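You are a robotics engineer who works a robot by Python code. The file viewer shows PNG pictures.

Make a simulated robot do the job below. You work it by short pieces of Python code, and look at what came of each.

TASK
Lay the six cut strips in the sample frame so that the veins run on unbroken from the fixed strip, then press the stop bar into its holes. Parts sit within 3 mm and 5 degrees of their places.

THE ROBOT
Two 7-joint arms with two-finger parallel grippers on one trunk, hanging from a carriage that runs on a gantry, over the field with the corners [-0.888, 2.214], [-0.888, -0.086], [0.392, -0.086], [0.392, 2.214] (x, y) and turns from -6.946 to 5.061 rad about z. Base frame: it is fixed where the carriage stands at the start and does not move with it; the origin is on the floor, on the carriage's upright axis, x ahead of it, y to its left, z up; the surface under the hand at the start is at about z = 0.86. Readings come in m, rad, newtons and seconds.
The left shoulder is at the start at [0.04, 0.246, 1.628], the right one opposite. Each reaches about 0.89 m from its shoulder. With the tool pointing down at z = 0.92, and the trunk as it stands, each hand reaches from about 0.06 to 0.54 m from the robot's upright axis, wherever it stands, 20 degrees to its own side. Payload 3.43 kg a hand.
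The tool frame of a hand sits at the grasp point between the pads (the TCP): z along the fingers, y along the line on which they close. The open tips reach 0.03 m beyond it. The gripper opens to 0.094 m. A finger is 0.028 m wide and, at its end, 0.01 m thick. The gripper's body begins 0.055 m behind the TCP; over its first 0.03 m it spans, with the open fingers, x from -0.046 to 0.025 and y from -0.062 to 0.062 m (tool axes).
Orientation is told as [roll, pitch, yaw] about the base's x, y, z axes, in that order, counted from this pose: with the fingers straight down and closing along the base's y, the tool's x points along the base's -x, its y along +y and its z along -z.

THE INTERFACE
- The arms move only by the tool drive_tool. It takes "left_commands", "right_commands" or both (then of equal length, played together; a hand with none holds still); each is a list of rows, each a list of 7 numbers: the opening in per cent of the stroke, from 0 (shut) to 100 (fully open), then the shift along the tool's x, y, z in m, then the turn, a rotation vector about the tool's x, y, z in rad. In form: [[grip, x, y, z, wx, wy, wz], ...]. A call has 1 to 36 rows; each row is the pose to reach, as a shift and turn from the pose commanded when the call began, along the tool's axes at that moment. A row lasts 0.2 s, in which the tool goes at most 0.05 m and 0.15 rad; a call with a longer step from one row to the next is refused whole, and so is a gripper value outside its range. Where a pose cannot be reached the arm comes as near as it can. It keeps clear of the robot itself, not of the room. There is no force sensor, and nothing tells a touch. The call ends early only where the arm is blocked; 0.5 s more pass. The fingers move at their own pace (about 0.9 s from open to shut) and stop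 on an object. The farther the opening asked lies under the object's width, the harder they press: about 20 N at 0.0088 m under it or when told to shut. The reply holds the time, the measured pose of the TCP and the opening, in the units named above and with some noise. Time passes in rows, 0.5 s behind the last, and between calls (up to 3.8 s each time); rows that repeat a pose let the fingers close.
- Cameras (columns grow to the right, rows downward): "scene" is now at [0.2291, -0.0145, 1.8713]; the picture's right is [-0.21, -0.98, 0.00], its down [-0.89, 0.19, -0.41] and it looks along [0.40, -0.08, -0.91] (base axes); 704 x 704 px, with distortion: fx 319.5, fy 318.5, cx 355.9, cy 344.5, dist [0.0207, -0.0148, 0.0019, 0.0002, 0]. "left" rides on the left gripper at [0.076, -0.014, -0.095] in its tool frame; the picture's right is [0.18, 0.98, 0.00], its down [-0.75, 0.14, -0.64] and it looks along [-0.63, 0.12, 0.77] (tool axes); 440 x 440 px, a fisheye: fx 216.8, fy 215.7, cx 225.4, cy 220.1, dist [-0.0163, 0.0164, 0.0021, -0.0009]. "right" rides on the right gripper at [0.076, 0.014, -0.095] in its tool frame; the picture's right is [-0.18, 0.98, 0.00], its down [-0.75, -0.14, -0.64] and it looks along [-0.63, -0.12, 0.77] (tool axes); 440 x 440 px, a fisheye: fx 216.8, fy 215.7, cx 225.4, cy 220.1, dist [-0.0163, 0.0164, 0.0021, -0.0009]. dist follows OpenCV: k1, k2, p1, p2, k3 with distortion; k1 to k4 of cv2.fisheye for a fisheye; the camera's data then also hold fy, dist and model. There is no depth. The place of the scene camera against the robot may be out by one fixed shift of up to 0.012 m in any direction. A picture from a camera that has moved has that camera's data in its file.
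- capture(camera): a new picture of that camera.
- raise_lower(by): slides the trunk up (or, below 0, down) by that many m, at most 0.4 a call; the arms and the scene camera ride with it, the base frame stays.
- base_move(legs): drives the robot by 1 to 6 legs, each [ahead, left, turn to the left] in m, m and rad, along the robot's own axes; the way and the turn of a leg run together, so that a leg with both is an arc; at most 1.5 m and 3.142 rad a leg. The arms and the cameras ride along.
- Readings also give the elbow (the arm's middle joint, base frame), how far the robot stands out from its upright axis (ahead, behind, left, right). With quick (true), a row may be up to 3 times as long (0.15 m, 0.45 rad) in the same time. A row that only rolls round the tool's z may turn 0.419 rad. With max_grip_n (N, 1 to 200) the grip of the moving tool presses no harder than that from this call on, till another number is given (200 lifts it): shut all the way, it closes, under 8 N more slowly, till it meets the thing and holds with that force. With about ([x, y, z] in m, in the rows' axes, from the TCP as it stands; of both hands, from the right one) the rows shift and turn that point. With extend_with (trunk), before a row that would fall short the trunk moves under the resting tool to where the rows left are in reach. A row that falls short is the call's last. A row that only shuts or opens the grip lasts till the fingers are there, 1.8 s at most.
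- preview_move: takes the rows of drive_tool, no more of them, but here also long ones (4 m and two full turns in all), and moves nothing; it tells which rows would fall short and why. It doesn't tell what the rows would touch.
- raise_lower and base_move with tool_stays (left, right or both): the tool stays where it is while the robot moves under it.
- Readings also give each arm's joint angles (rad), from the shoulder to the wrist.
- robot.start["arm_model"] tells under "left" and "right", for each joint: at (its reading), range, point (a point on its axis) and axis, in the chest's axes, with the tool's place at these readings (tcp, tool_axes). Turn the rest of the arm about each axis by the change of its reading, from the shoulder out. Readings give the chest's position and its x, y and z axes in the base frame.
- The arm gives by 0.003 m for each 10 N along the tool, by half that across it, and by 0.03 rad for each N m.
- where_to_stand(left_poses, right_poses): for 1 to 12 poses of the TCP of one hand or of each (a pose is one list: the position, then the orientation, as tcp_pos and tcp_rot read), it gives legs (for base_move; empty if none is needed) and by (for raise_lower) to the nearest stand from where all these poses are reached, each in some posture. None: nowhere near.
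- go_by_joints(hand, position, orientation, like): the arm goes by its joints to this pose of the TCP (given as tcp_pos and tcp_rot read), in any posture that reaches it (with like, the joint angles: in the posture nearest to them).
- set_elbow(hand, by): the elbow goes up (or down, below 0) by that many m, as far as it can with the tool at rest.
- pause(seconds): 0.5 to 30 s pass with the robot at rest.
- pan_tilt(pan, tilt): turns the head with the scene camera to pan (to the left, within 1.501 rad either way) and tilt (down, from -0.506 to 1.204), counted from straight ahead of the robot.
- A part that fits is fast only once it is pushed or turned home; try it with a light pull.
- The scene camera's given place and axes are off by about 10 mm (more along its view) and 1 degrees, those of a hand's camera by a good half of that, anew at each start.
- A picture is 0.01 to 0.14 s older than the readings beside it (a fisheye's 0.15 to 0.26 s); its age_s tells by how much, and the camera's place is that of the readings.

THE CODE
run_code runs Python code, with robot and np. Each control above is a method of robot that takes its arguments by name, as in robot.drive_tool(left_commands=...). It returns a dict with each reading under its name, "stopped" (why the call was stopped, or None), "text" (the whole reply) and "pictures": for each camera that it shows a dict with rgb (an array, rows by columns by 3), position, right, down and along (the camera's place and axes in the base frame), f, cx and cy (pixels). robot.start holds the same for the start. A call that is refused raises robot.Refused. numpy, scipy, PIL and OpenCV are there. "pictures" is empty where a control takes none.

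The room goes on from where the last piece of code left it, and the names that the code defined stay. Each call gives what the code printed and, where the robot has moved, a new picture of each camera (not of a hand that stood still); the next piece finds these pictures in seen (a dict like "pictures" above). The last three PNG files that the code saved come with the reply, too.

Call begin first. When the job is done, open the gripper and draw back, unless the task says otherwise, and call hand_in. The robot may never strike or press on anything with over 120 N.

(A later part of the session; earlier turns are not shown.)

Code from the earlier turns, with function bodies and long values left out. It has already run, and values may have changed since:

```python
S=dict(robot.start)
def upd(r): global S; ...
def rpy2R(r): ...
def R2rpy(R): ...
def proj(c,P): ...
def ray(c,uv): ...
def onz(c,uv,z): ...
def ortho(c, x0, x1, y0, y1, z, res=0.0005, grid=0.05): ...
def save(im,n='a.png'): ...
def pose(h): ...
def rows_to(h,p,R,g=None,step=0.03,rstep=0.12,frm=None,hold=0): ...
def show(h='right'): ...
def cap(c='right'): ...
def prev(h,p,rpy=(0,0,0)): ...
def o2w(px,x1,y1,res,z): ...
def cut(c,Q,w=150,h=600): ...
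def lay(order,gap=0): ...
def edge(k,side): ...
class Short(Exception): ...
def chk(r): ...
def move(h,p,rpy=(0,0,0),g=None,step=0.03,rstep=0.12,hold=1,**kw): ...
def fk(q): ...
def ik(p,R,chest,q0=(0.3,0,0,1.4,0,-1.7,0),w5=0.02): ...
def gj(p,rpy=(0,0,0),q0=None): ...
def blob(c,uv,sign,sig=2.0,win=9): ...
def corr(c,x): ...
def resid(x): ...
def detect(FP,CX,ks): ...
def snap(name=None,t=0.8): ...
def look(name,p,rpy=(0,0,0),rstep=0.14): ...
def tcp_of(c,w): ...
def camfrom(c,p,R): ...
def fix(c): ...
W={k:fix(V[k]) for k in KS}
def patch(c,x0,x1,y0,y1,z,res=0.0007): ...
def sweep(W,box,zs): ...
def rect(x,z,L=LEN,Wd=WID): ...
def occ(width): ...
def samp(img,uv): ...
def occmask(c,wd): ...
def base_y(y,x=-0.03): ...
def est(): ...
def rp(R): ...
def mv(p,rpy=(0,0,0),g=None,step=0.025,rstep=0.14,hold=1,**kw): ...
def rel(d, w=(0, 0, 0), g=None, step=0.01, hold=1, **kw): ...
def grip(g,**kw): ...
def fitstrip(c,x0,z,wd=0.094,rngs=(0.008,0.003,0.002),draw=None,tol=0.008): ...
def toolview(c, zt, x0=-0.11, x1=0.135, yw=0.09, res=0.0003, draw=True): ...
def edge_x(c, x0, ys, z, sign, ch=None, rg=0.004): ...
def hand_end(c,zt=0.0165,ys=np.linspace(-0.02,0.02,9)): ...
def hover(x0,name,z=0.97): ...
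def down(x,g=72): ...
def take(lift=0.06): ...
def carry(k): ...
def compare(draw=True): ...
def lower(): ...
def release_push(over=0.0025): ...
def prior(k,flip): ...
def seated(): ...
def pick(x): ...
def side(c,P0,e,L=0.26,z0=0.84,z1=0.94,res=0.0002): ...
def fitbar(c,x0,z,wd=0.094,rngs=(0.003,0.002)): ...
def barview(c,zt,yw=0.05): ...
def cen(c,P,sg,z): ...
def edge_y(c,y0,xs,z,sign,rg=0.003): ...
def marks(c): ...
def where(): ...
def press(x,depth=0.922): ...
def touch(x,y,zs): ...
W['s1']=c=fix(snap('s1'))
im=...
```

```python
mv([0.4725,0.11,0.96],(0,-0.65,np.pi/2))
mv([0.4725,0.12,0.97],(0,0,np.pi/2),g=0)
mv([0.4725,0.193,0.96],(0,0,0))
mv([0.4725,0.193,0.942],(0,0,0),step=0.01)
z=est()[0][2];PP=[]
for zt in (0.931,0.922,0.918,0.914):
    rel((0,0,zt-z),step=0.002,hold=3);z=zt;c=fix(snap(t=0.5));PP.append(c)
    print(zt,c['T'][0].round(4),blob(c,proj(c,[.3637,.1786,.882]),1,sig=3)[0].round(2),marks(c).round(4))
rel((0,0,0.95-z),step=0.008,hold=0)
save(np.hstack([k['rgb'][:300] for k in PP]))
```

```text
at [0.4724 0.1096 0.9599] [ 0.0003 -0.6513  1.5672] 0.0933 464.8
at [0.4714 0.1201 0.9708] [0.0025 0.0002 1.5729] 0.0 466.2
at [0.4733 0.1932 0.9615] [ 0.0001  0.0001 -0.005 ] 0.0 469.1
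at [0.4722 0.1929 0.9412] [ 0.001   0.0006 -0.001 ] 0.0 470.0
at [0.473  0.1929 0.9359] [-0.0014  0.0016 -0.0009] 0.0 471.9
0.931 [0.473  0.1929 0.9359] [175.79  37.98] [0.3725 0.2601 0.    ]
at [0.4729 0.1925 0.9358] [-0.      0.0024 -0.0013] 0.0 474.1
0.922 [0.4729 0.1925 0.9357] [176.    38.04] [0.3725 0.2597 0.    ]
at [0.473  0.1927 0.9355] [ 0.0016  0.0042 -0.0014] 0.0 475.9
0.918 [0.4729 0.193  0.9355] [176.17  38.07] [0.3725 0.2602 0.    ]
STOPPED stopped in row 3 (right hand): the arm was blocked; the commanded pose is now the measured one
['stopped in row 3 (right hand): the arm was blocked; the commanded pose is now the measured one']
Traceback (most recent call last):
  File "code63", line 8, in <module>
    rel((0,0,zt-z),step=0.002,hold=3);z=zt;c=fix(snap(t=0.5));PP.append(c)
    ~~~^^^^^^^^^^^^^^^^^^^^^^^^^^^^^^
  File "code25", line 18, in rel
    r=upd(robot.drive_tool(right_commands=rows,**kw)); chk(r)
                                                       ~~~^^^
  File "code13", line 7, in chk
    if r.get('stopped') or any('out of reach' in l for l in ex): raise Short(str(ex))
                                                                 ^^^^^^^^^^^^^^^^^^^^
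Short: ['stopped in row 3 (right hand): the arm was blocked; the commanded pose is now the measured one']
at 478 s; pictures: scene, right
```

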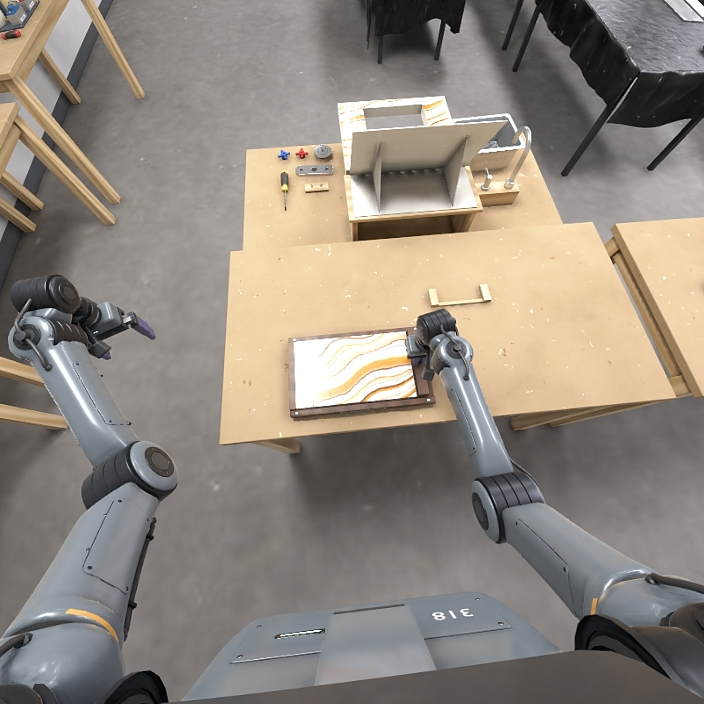

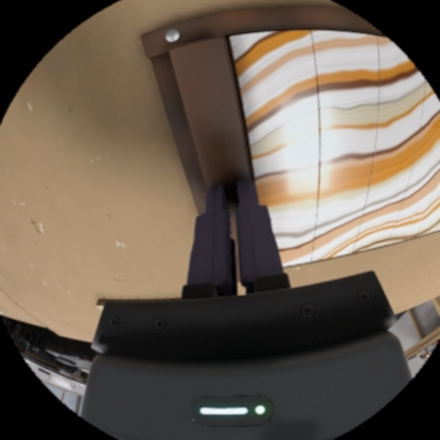

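```python
show();c=fix(snap(t=0.5));print(c['T'][0].round(4),rp(c['T'][1]),S['right_width'],blob(c,proj(c,[.3637,.1786,.882]),1,sig=3)[0].round(2))
rel((0,0,0.02),step=0.007)
mv([0.4725,0.193,0.942],(0,0,0),step=0.01,g=0)
z=est()[0][2]
rel((0,0,0.930-z),step=0.002,hold=2);c=fix(snap(t=0.5));print(c['T'][0].round(4),rp(c['T'][1]),S['right_width'],blob(c,proj(c,[.3637,.1786,.882]),1,sig=3)[0].round(2))
rel((0,0,0.03),step=0.01)
save(np.hstack([PP[0]['rgb'][:300],c['rgb'][:300]]))
```

```text
right [0.4749, 0.1934, 0.9365] [0.002, 0.007, -0.002] 0.0141 t 477.5
[0.474  0.1939 0.9364] [ 0.0004  0.0036 -0.0014] 0.0002 [173.82  37.77]
at [0.4735 0.1929 0.9559] [ 0.0011  0.0036 -0.0016] 0.0002 479.1
at [0.4746 0.1935 0.9433] [ 0.      0.0044 -0.0026] 0.0002 479.7
at [0.4734 0.1935 0.9356] [ 0.0007  0.0014 -0.0012] 0.0002 481.6
[0.4734 0.1935 0.9355] [ 0.0001  0.0014 -0.0016] 0.0002 [173.74  37.99]
at [0.4734 0.1938 0.9582] [ 0.0006  0.0033 -0.0021] 0.0002 483.2
at 483 s; pictures: scene, right, a.png
```

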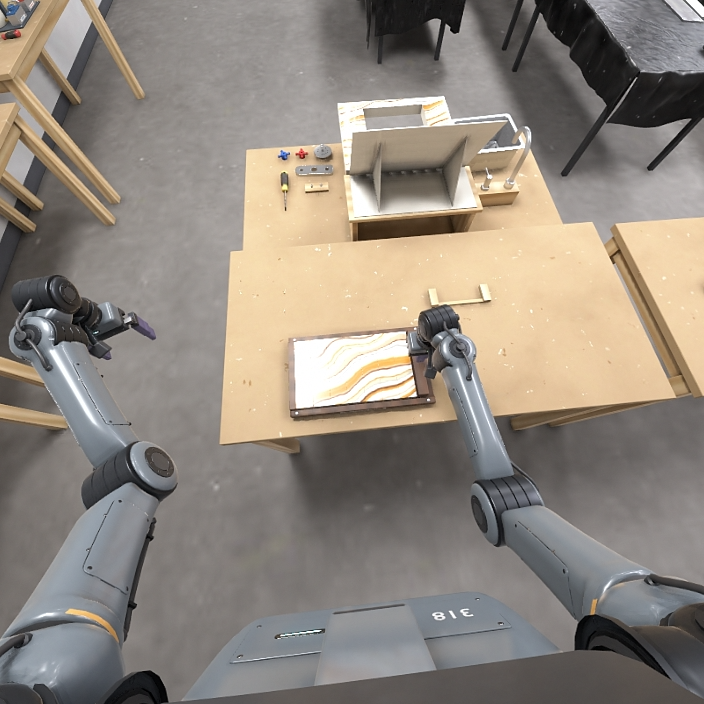

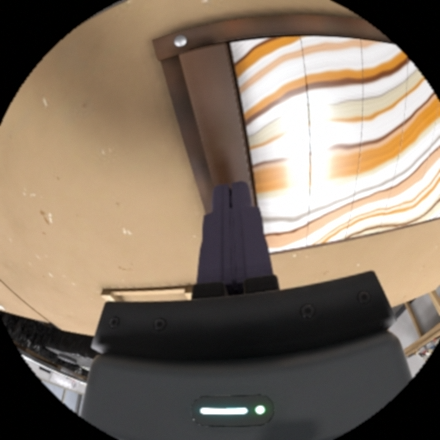

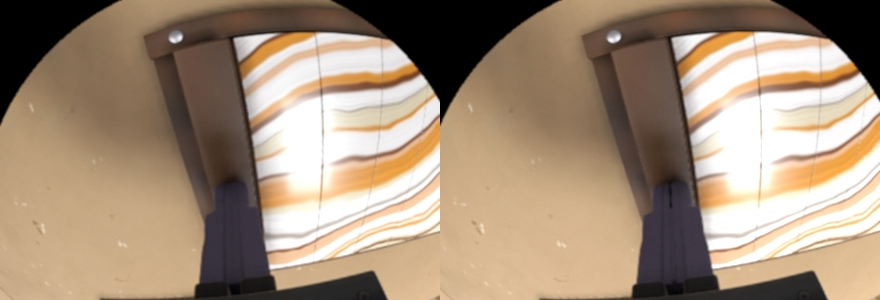

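```python
mv([0.4725,0.11,0.975],(0,0,0),g=100)
mv([0.4725,0.09,0.975],(0,0,np.pi/2))
ims=[]
mv([0.4225,0.11,0.96],(0,-0.65,np.pi/2))
for x in (0.4225,0.5325):
    mv([x,0.125,0.912],(0,-0.85,np.pi/2))
    c=fix(snap());print(c['position'])
    im=side(c,(x-0.005,0.178),(1,0),L=0.13,z0=0.85,z1=0.915,res=0.0001)
    ims.append(np.clip(255*(im/120.)**0.8,0,255).astype(np.uint8))
save(np.vstack(ims))
```

```text
at [0.4732 0.11   0.9752] [-0.004  -0.0042 -0.0003] 0.0939 484.7
at [0.4721 0.0905 0.9747] [ 0.0002 -0.0038  1.573 ] 0.0939 487.7
at [0.4226 0.1092 0.9602] [ 0.0036 -0.6535  1.5715] 0.0939 489.3
at [0.4228 0.1259 0.9126] [-0.004  -0.8431  1.5733] 0.0939 490.4
[0.4116469  0.00691407 0.91120418]
['right hand out of reach, approached as far as the arm can: row 5 (row 5: the arm is stretched; short by 0.018 m and 0.0 rad)']
Traceback (most recent call last):
  File "code65", line 7, in <module>
    mv([x,0.125,0.912],(0,-0.85,np.pi/2))
    ~~^^^^^^^^^^^^^^^^^^^^^^^^^^^^^^^^^^^
  File "code25", line 10, in mv
    r=upd(robot.drive_tool(right_commands=rows,**kw)); chk(r)
                                                       ~~~^^^
  File "code13", line 7, in chk
    if r.get('stopped') or any('out of reach' in l for l in ex): raise Short(str(ex))
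                                                                 ^^^^^^^^^^^^^^^^^^^^
Short: ['right hand out of reach, approached as far as the arm can: row 5 (row 5: the arm is stretched; short by 0.018 m and 0.0 rad)']
at 493 s; pictures: scene, right
```

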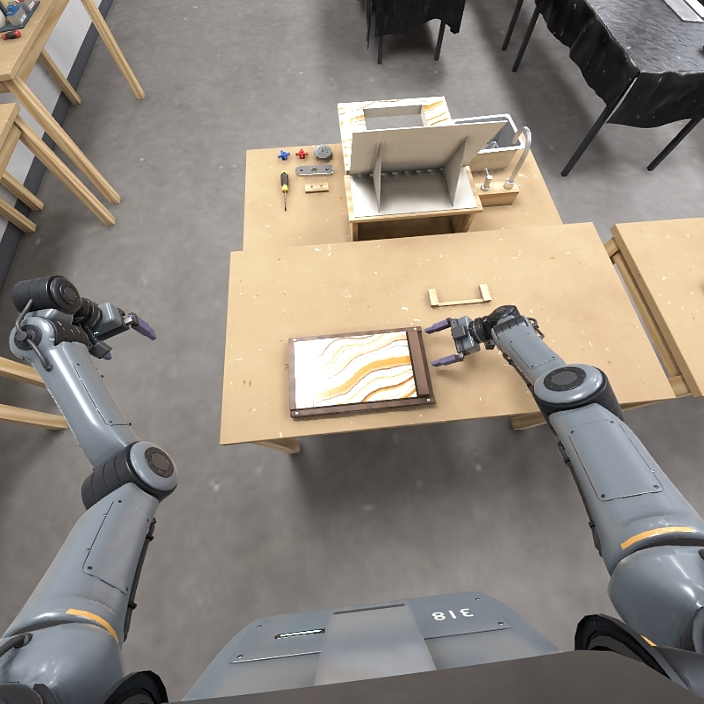

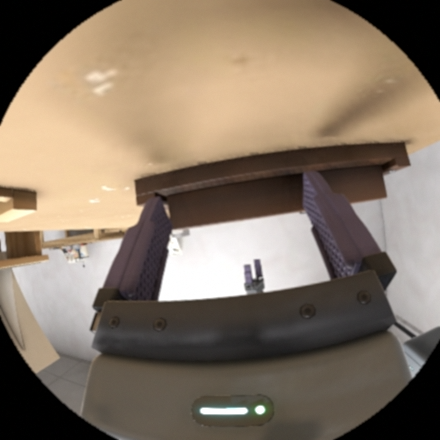

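```python
c=fix(snap());print(c['position'])
im=side(c,(0.5225,0.178),(1,0),L=0.13,z0=0.85,z1=0.915,res=0.0001)
ims.append(np.clip(255*(im/120.)**0.8,0,255).astype(np.uint8))
save(np.vstack(ims))
```

```text
[0.5005268  0.00574533 0.9079212 ]
at 494 s; pictures: scene, a.png
```

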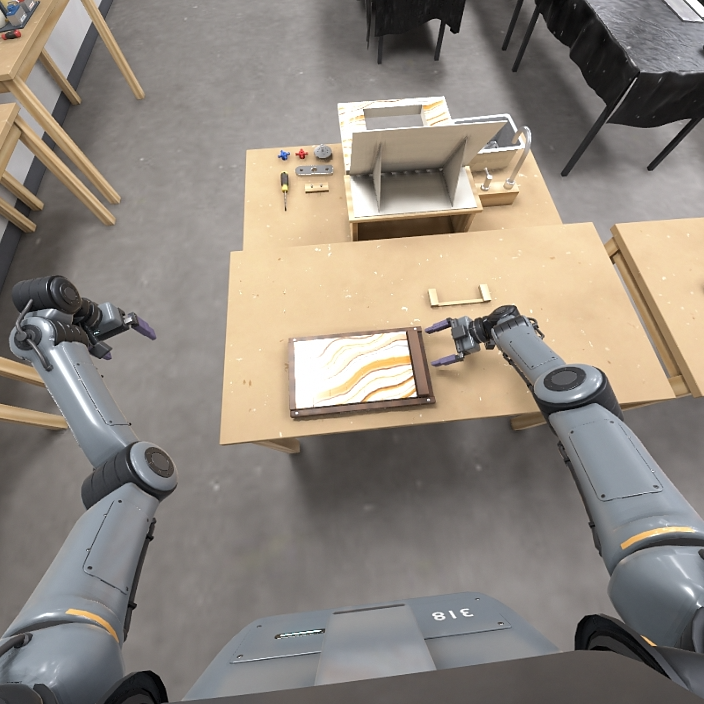

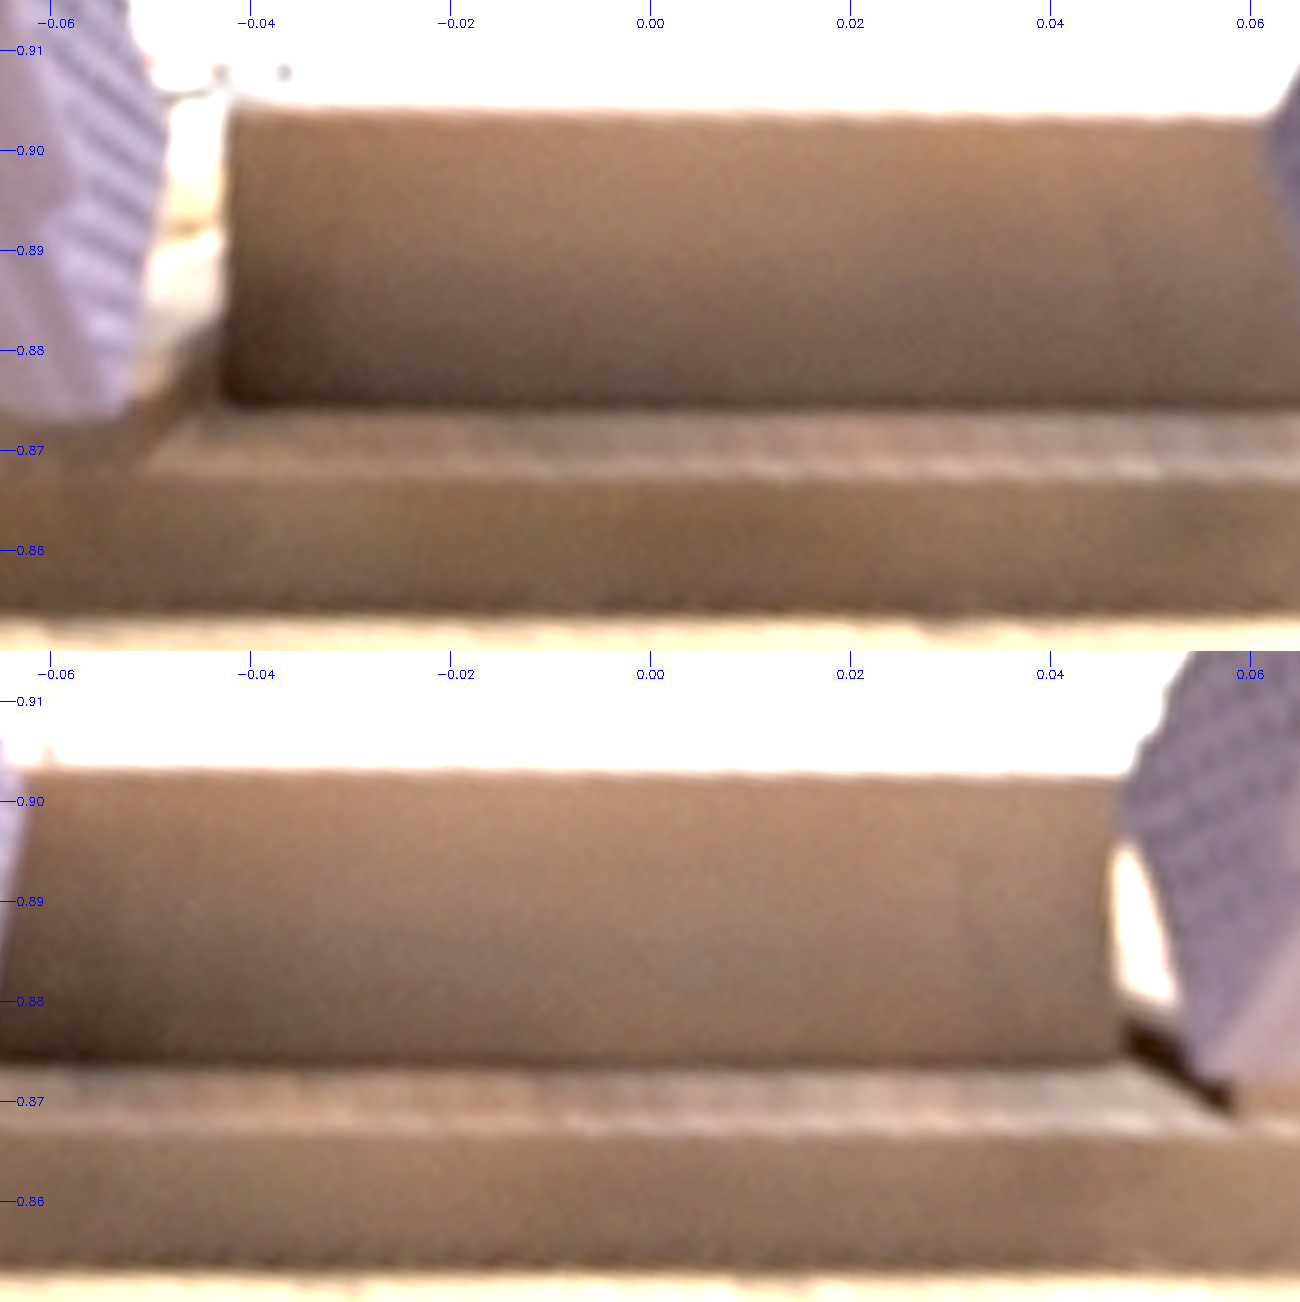

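```python
mv([0.47,0.11,0.96],(0,-0.65,np.pi/2))
mv([0.4725,0.11,0.975],(0,0,np.pi/2))
mv([0.4725,0.193,0.96],(0,0,0),g=48)
mv([0.4725,0.1932,0.9265],(0,0,0),step=0.008)
cA=fix(snap(t=0.5))
grip(0,max_grip_n=4)
upd(robot.pause(seconds=1.0));print(S['right_width'])
rel((0,0,0.005),step=0.001,hold=2)
cB=fix(snap(t=0.5))
grip(48,max_grip_n=200)
rel((0,0,0.03),step=0.01)
save(np.hstack([ortho(k,0.345,0.50,0.15,0.25,0.9045,0.0002,0.02) for k in(cA,cB)]))
grip(0)
mv([0.4725,0.193,0.942],(0,0,0),step=0.01)
z=est()[0][2]
rel((0,0,0.934-z),step=0.002,hold=2);rel((0,0,-0.010),step=0.002,hold=2)
rel((0,0,0.04),step=0.01)
```

```text
at [0.4711 0.1096 0.9611] [ 0.0032 -0.6501  1.5699] 0.0939 495.2
at [0.472  0.1111 0.9737] [-0.0006  0.0038  1.5694] 0.0939 496.6
at [0.4729 0.1927 0.9606] [-0.      0.0041 -0.0002] 0.0447 499.5
at [0.472  0.193  0.9258] [-0.0019 -0.0029  0.0041] 0.0447 501.0
width 0.0299
0.0299
at [0.4711 0.1938 0.931 ] [-0.0019 -0.0032  0.0026] 0.0299 506.7
width 0.0446
at [0.4717 0.1919 0.9613] [-0.0018 -0.0038  0.0023] 0.0446 509.0
width 0.0
at [0.4726 0.1934 0.9422] [-0.0015 -0.0033  0.0008] 0.0 511.4
at [0.4728 0.1933 0.9359] [-0.0003  0.0002  0.0012] 0.0 512.8
at [0.4731 0.1944 0.936 ] [-0.0001  0.0013  0.0019] 0.0 514.5
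at [0.4729 0.1945 0.9648] [-0.0001 -0.      0.001 ] 0.0 515.9
at 516 s; pictures: scene, right, a.png
```

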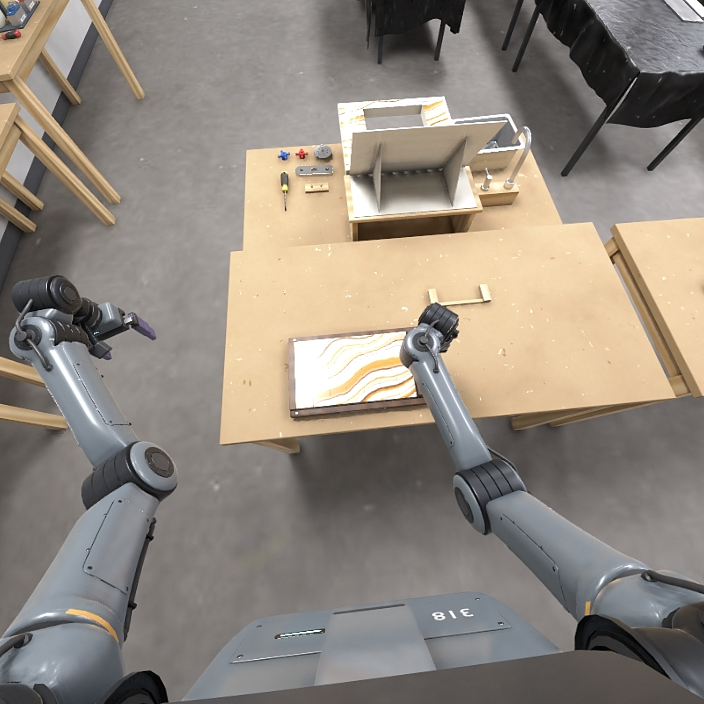

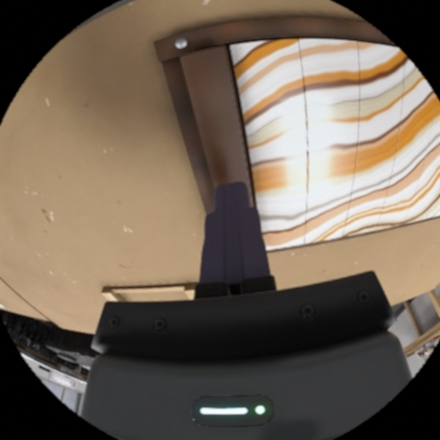

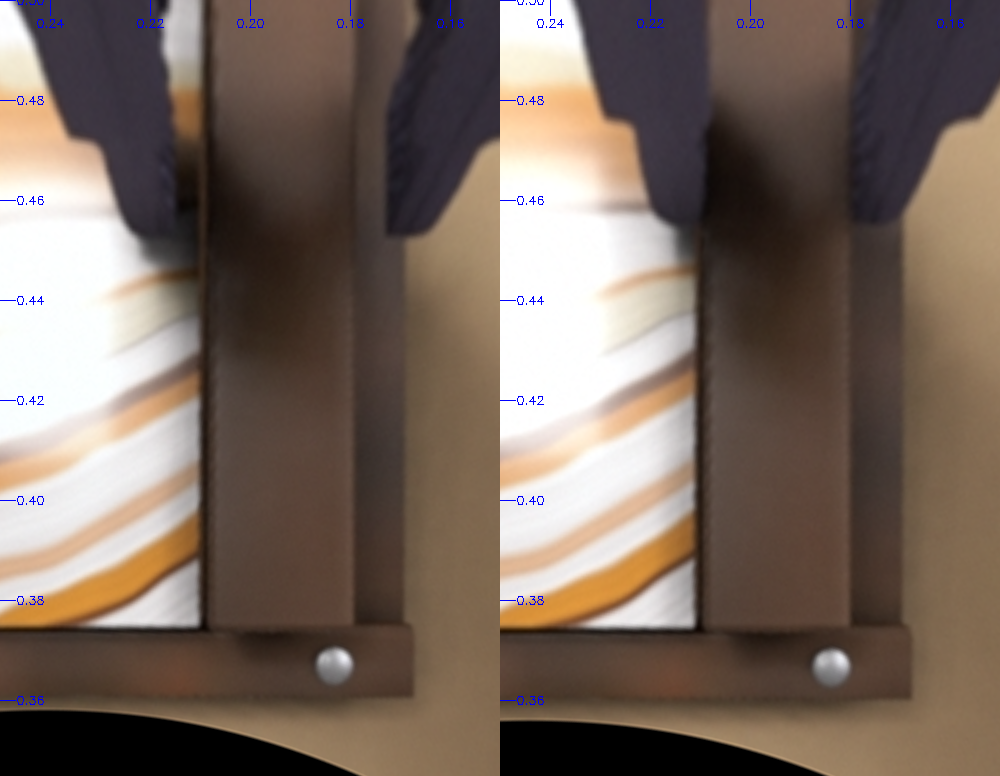

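```python
mv([0.49,0.19,1.0],(0,0,0),g=100)
gj([0.50,0.17,1.01])
base_y(0.62,-0.03)
mv([0.53,0.36,1.05],(0,0,0))
f1=fix(snap())
mv([0.53,0.47,1.04],(0,0,0))
f2=fix(snap())
save(np.vstack([ortho(k,0.345,0.605,0.14,0.58,0.8915,0.0004,0.05) for k in(f1,f2)]))
mv([0.52,0.38,1.05],(0,0,0))
upd(robot.raise_lower(by=0.11))
base_y(0.35,-0.15)
show();show('left')
```

```text
at [0.4895 0.189  0.9999] [ 0.006  -0.0038  0.0016] 0.0749 517.0
like [ 0.26 -0.01 -0.03  1.42  0.   -1.69  0.03] 0.0
right [0.4996, 0.1707, 1.0092] [0.002, 0.001, -0.001] 0.0942 t 519.0
[0.264, -0.002, -0.077, 1.424, 0.166, -1.689, -0.087]
base [-0.0299, 0.6181, 1.5086]
at [0.5298 0.3605 1.0495] [ 0.0024  0.0025 -0.0008] 0.0942 522.3
at [0.5306 0.4709 1.0419] [ 0.     -0.0002 -0.0013] 0.0942 524.6
at [0.5212 0.3792 1.0506] [ 0.0022  0.001  -0.0007] 0.0942 526.8
base [-0.1488, 0.3507, 1.6184]
right [0.4016, 0.1079, 1.1607] [0.002, -0.001, -0.005] 0.0942 t 531.0
left [0.4014, 0.8492, 1.2091] [-0.005, 0.0, 0.391] 0.0939 t 531.0
at 531 s; pictures: scene, right, left, a.png
```

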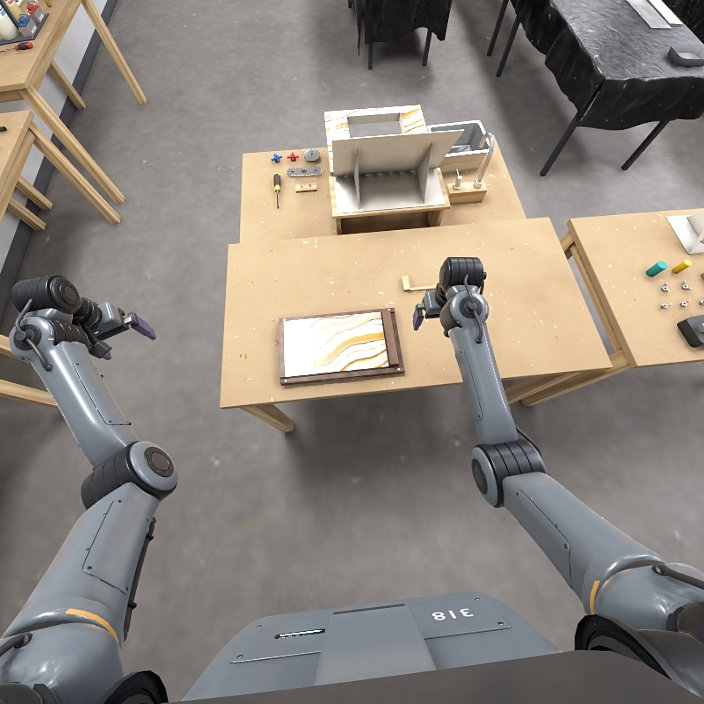

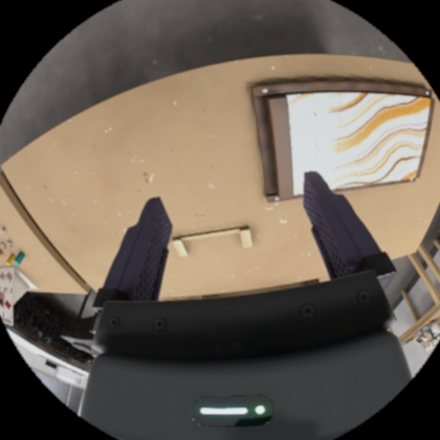

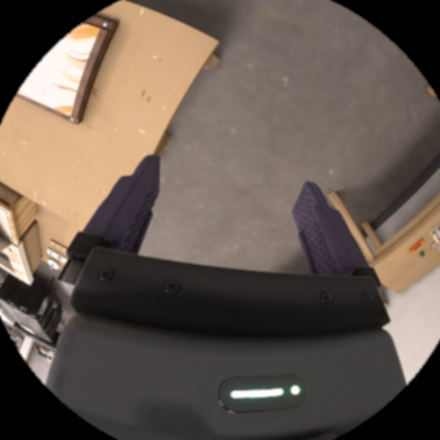

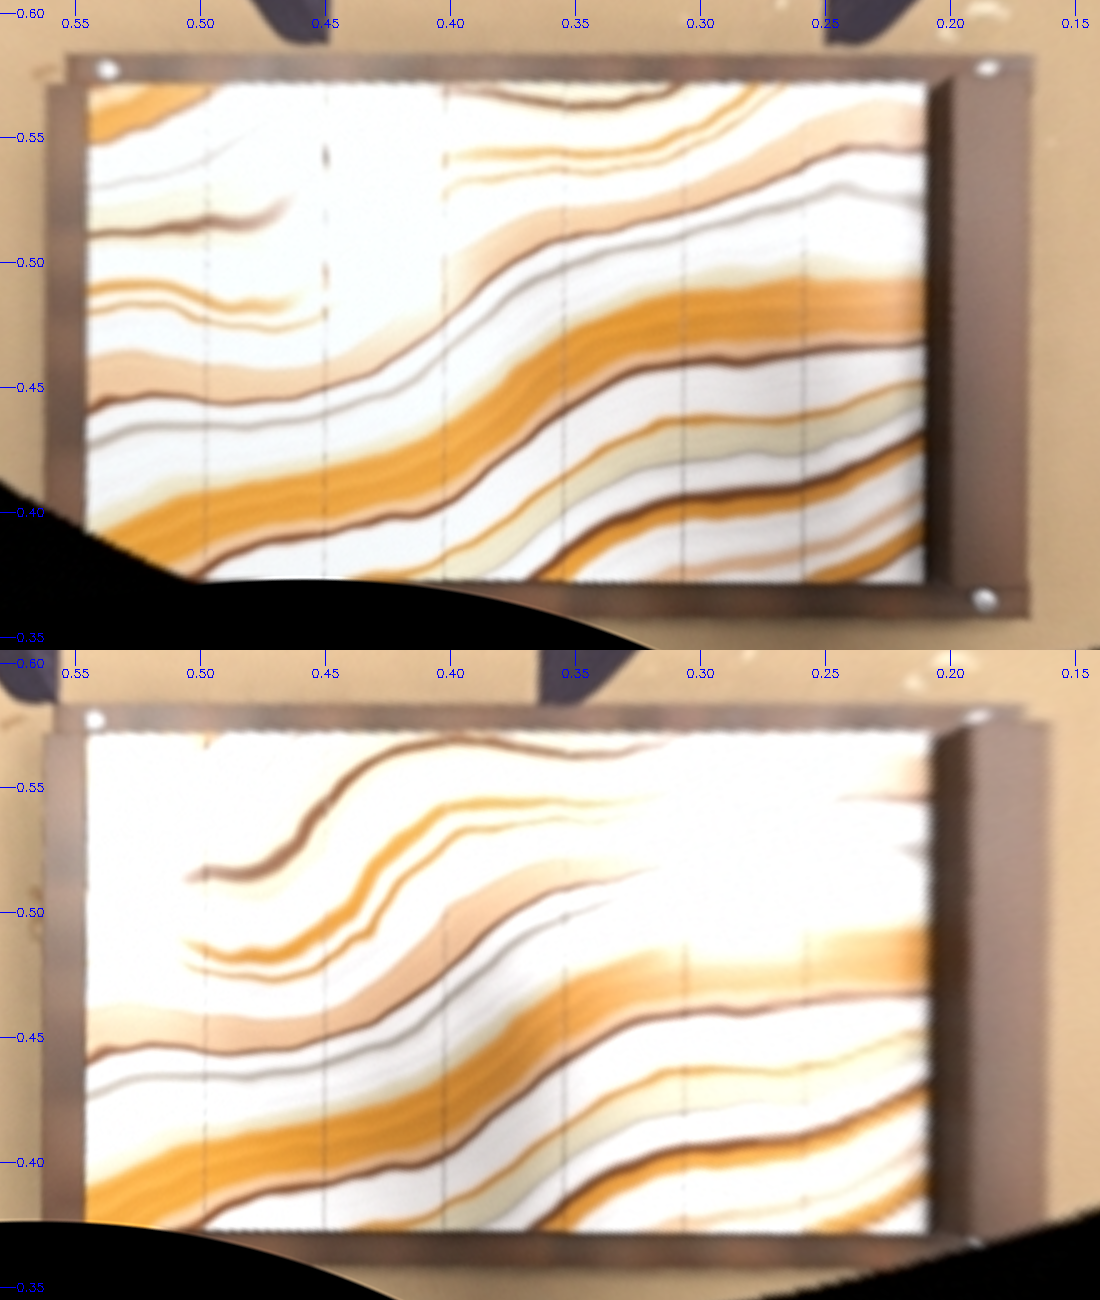

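Request:
hand_in()

```text
Handed in.
```

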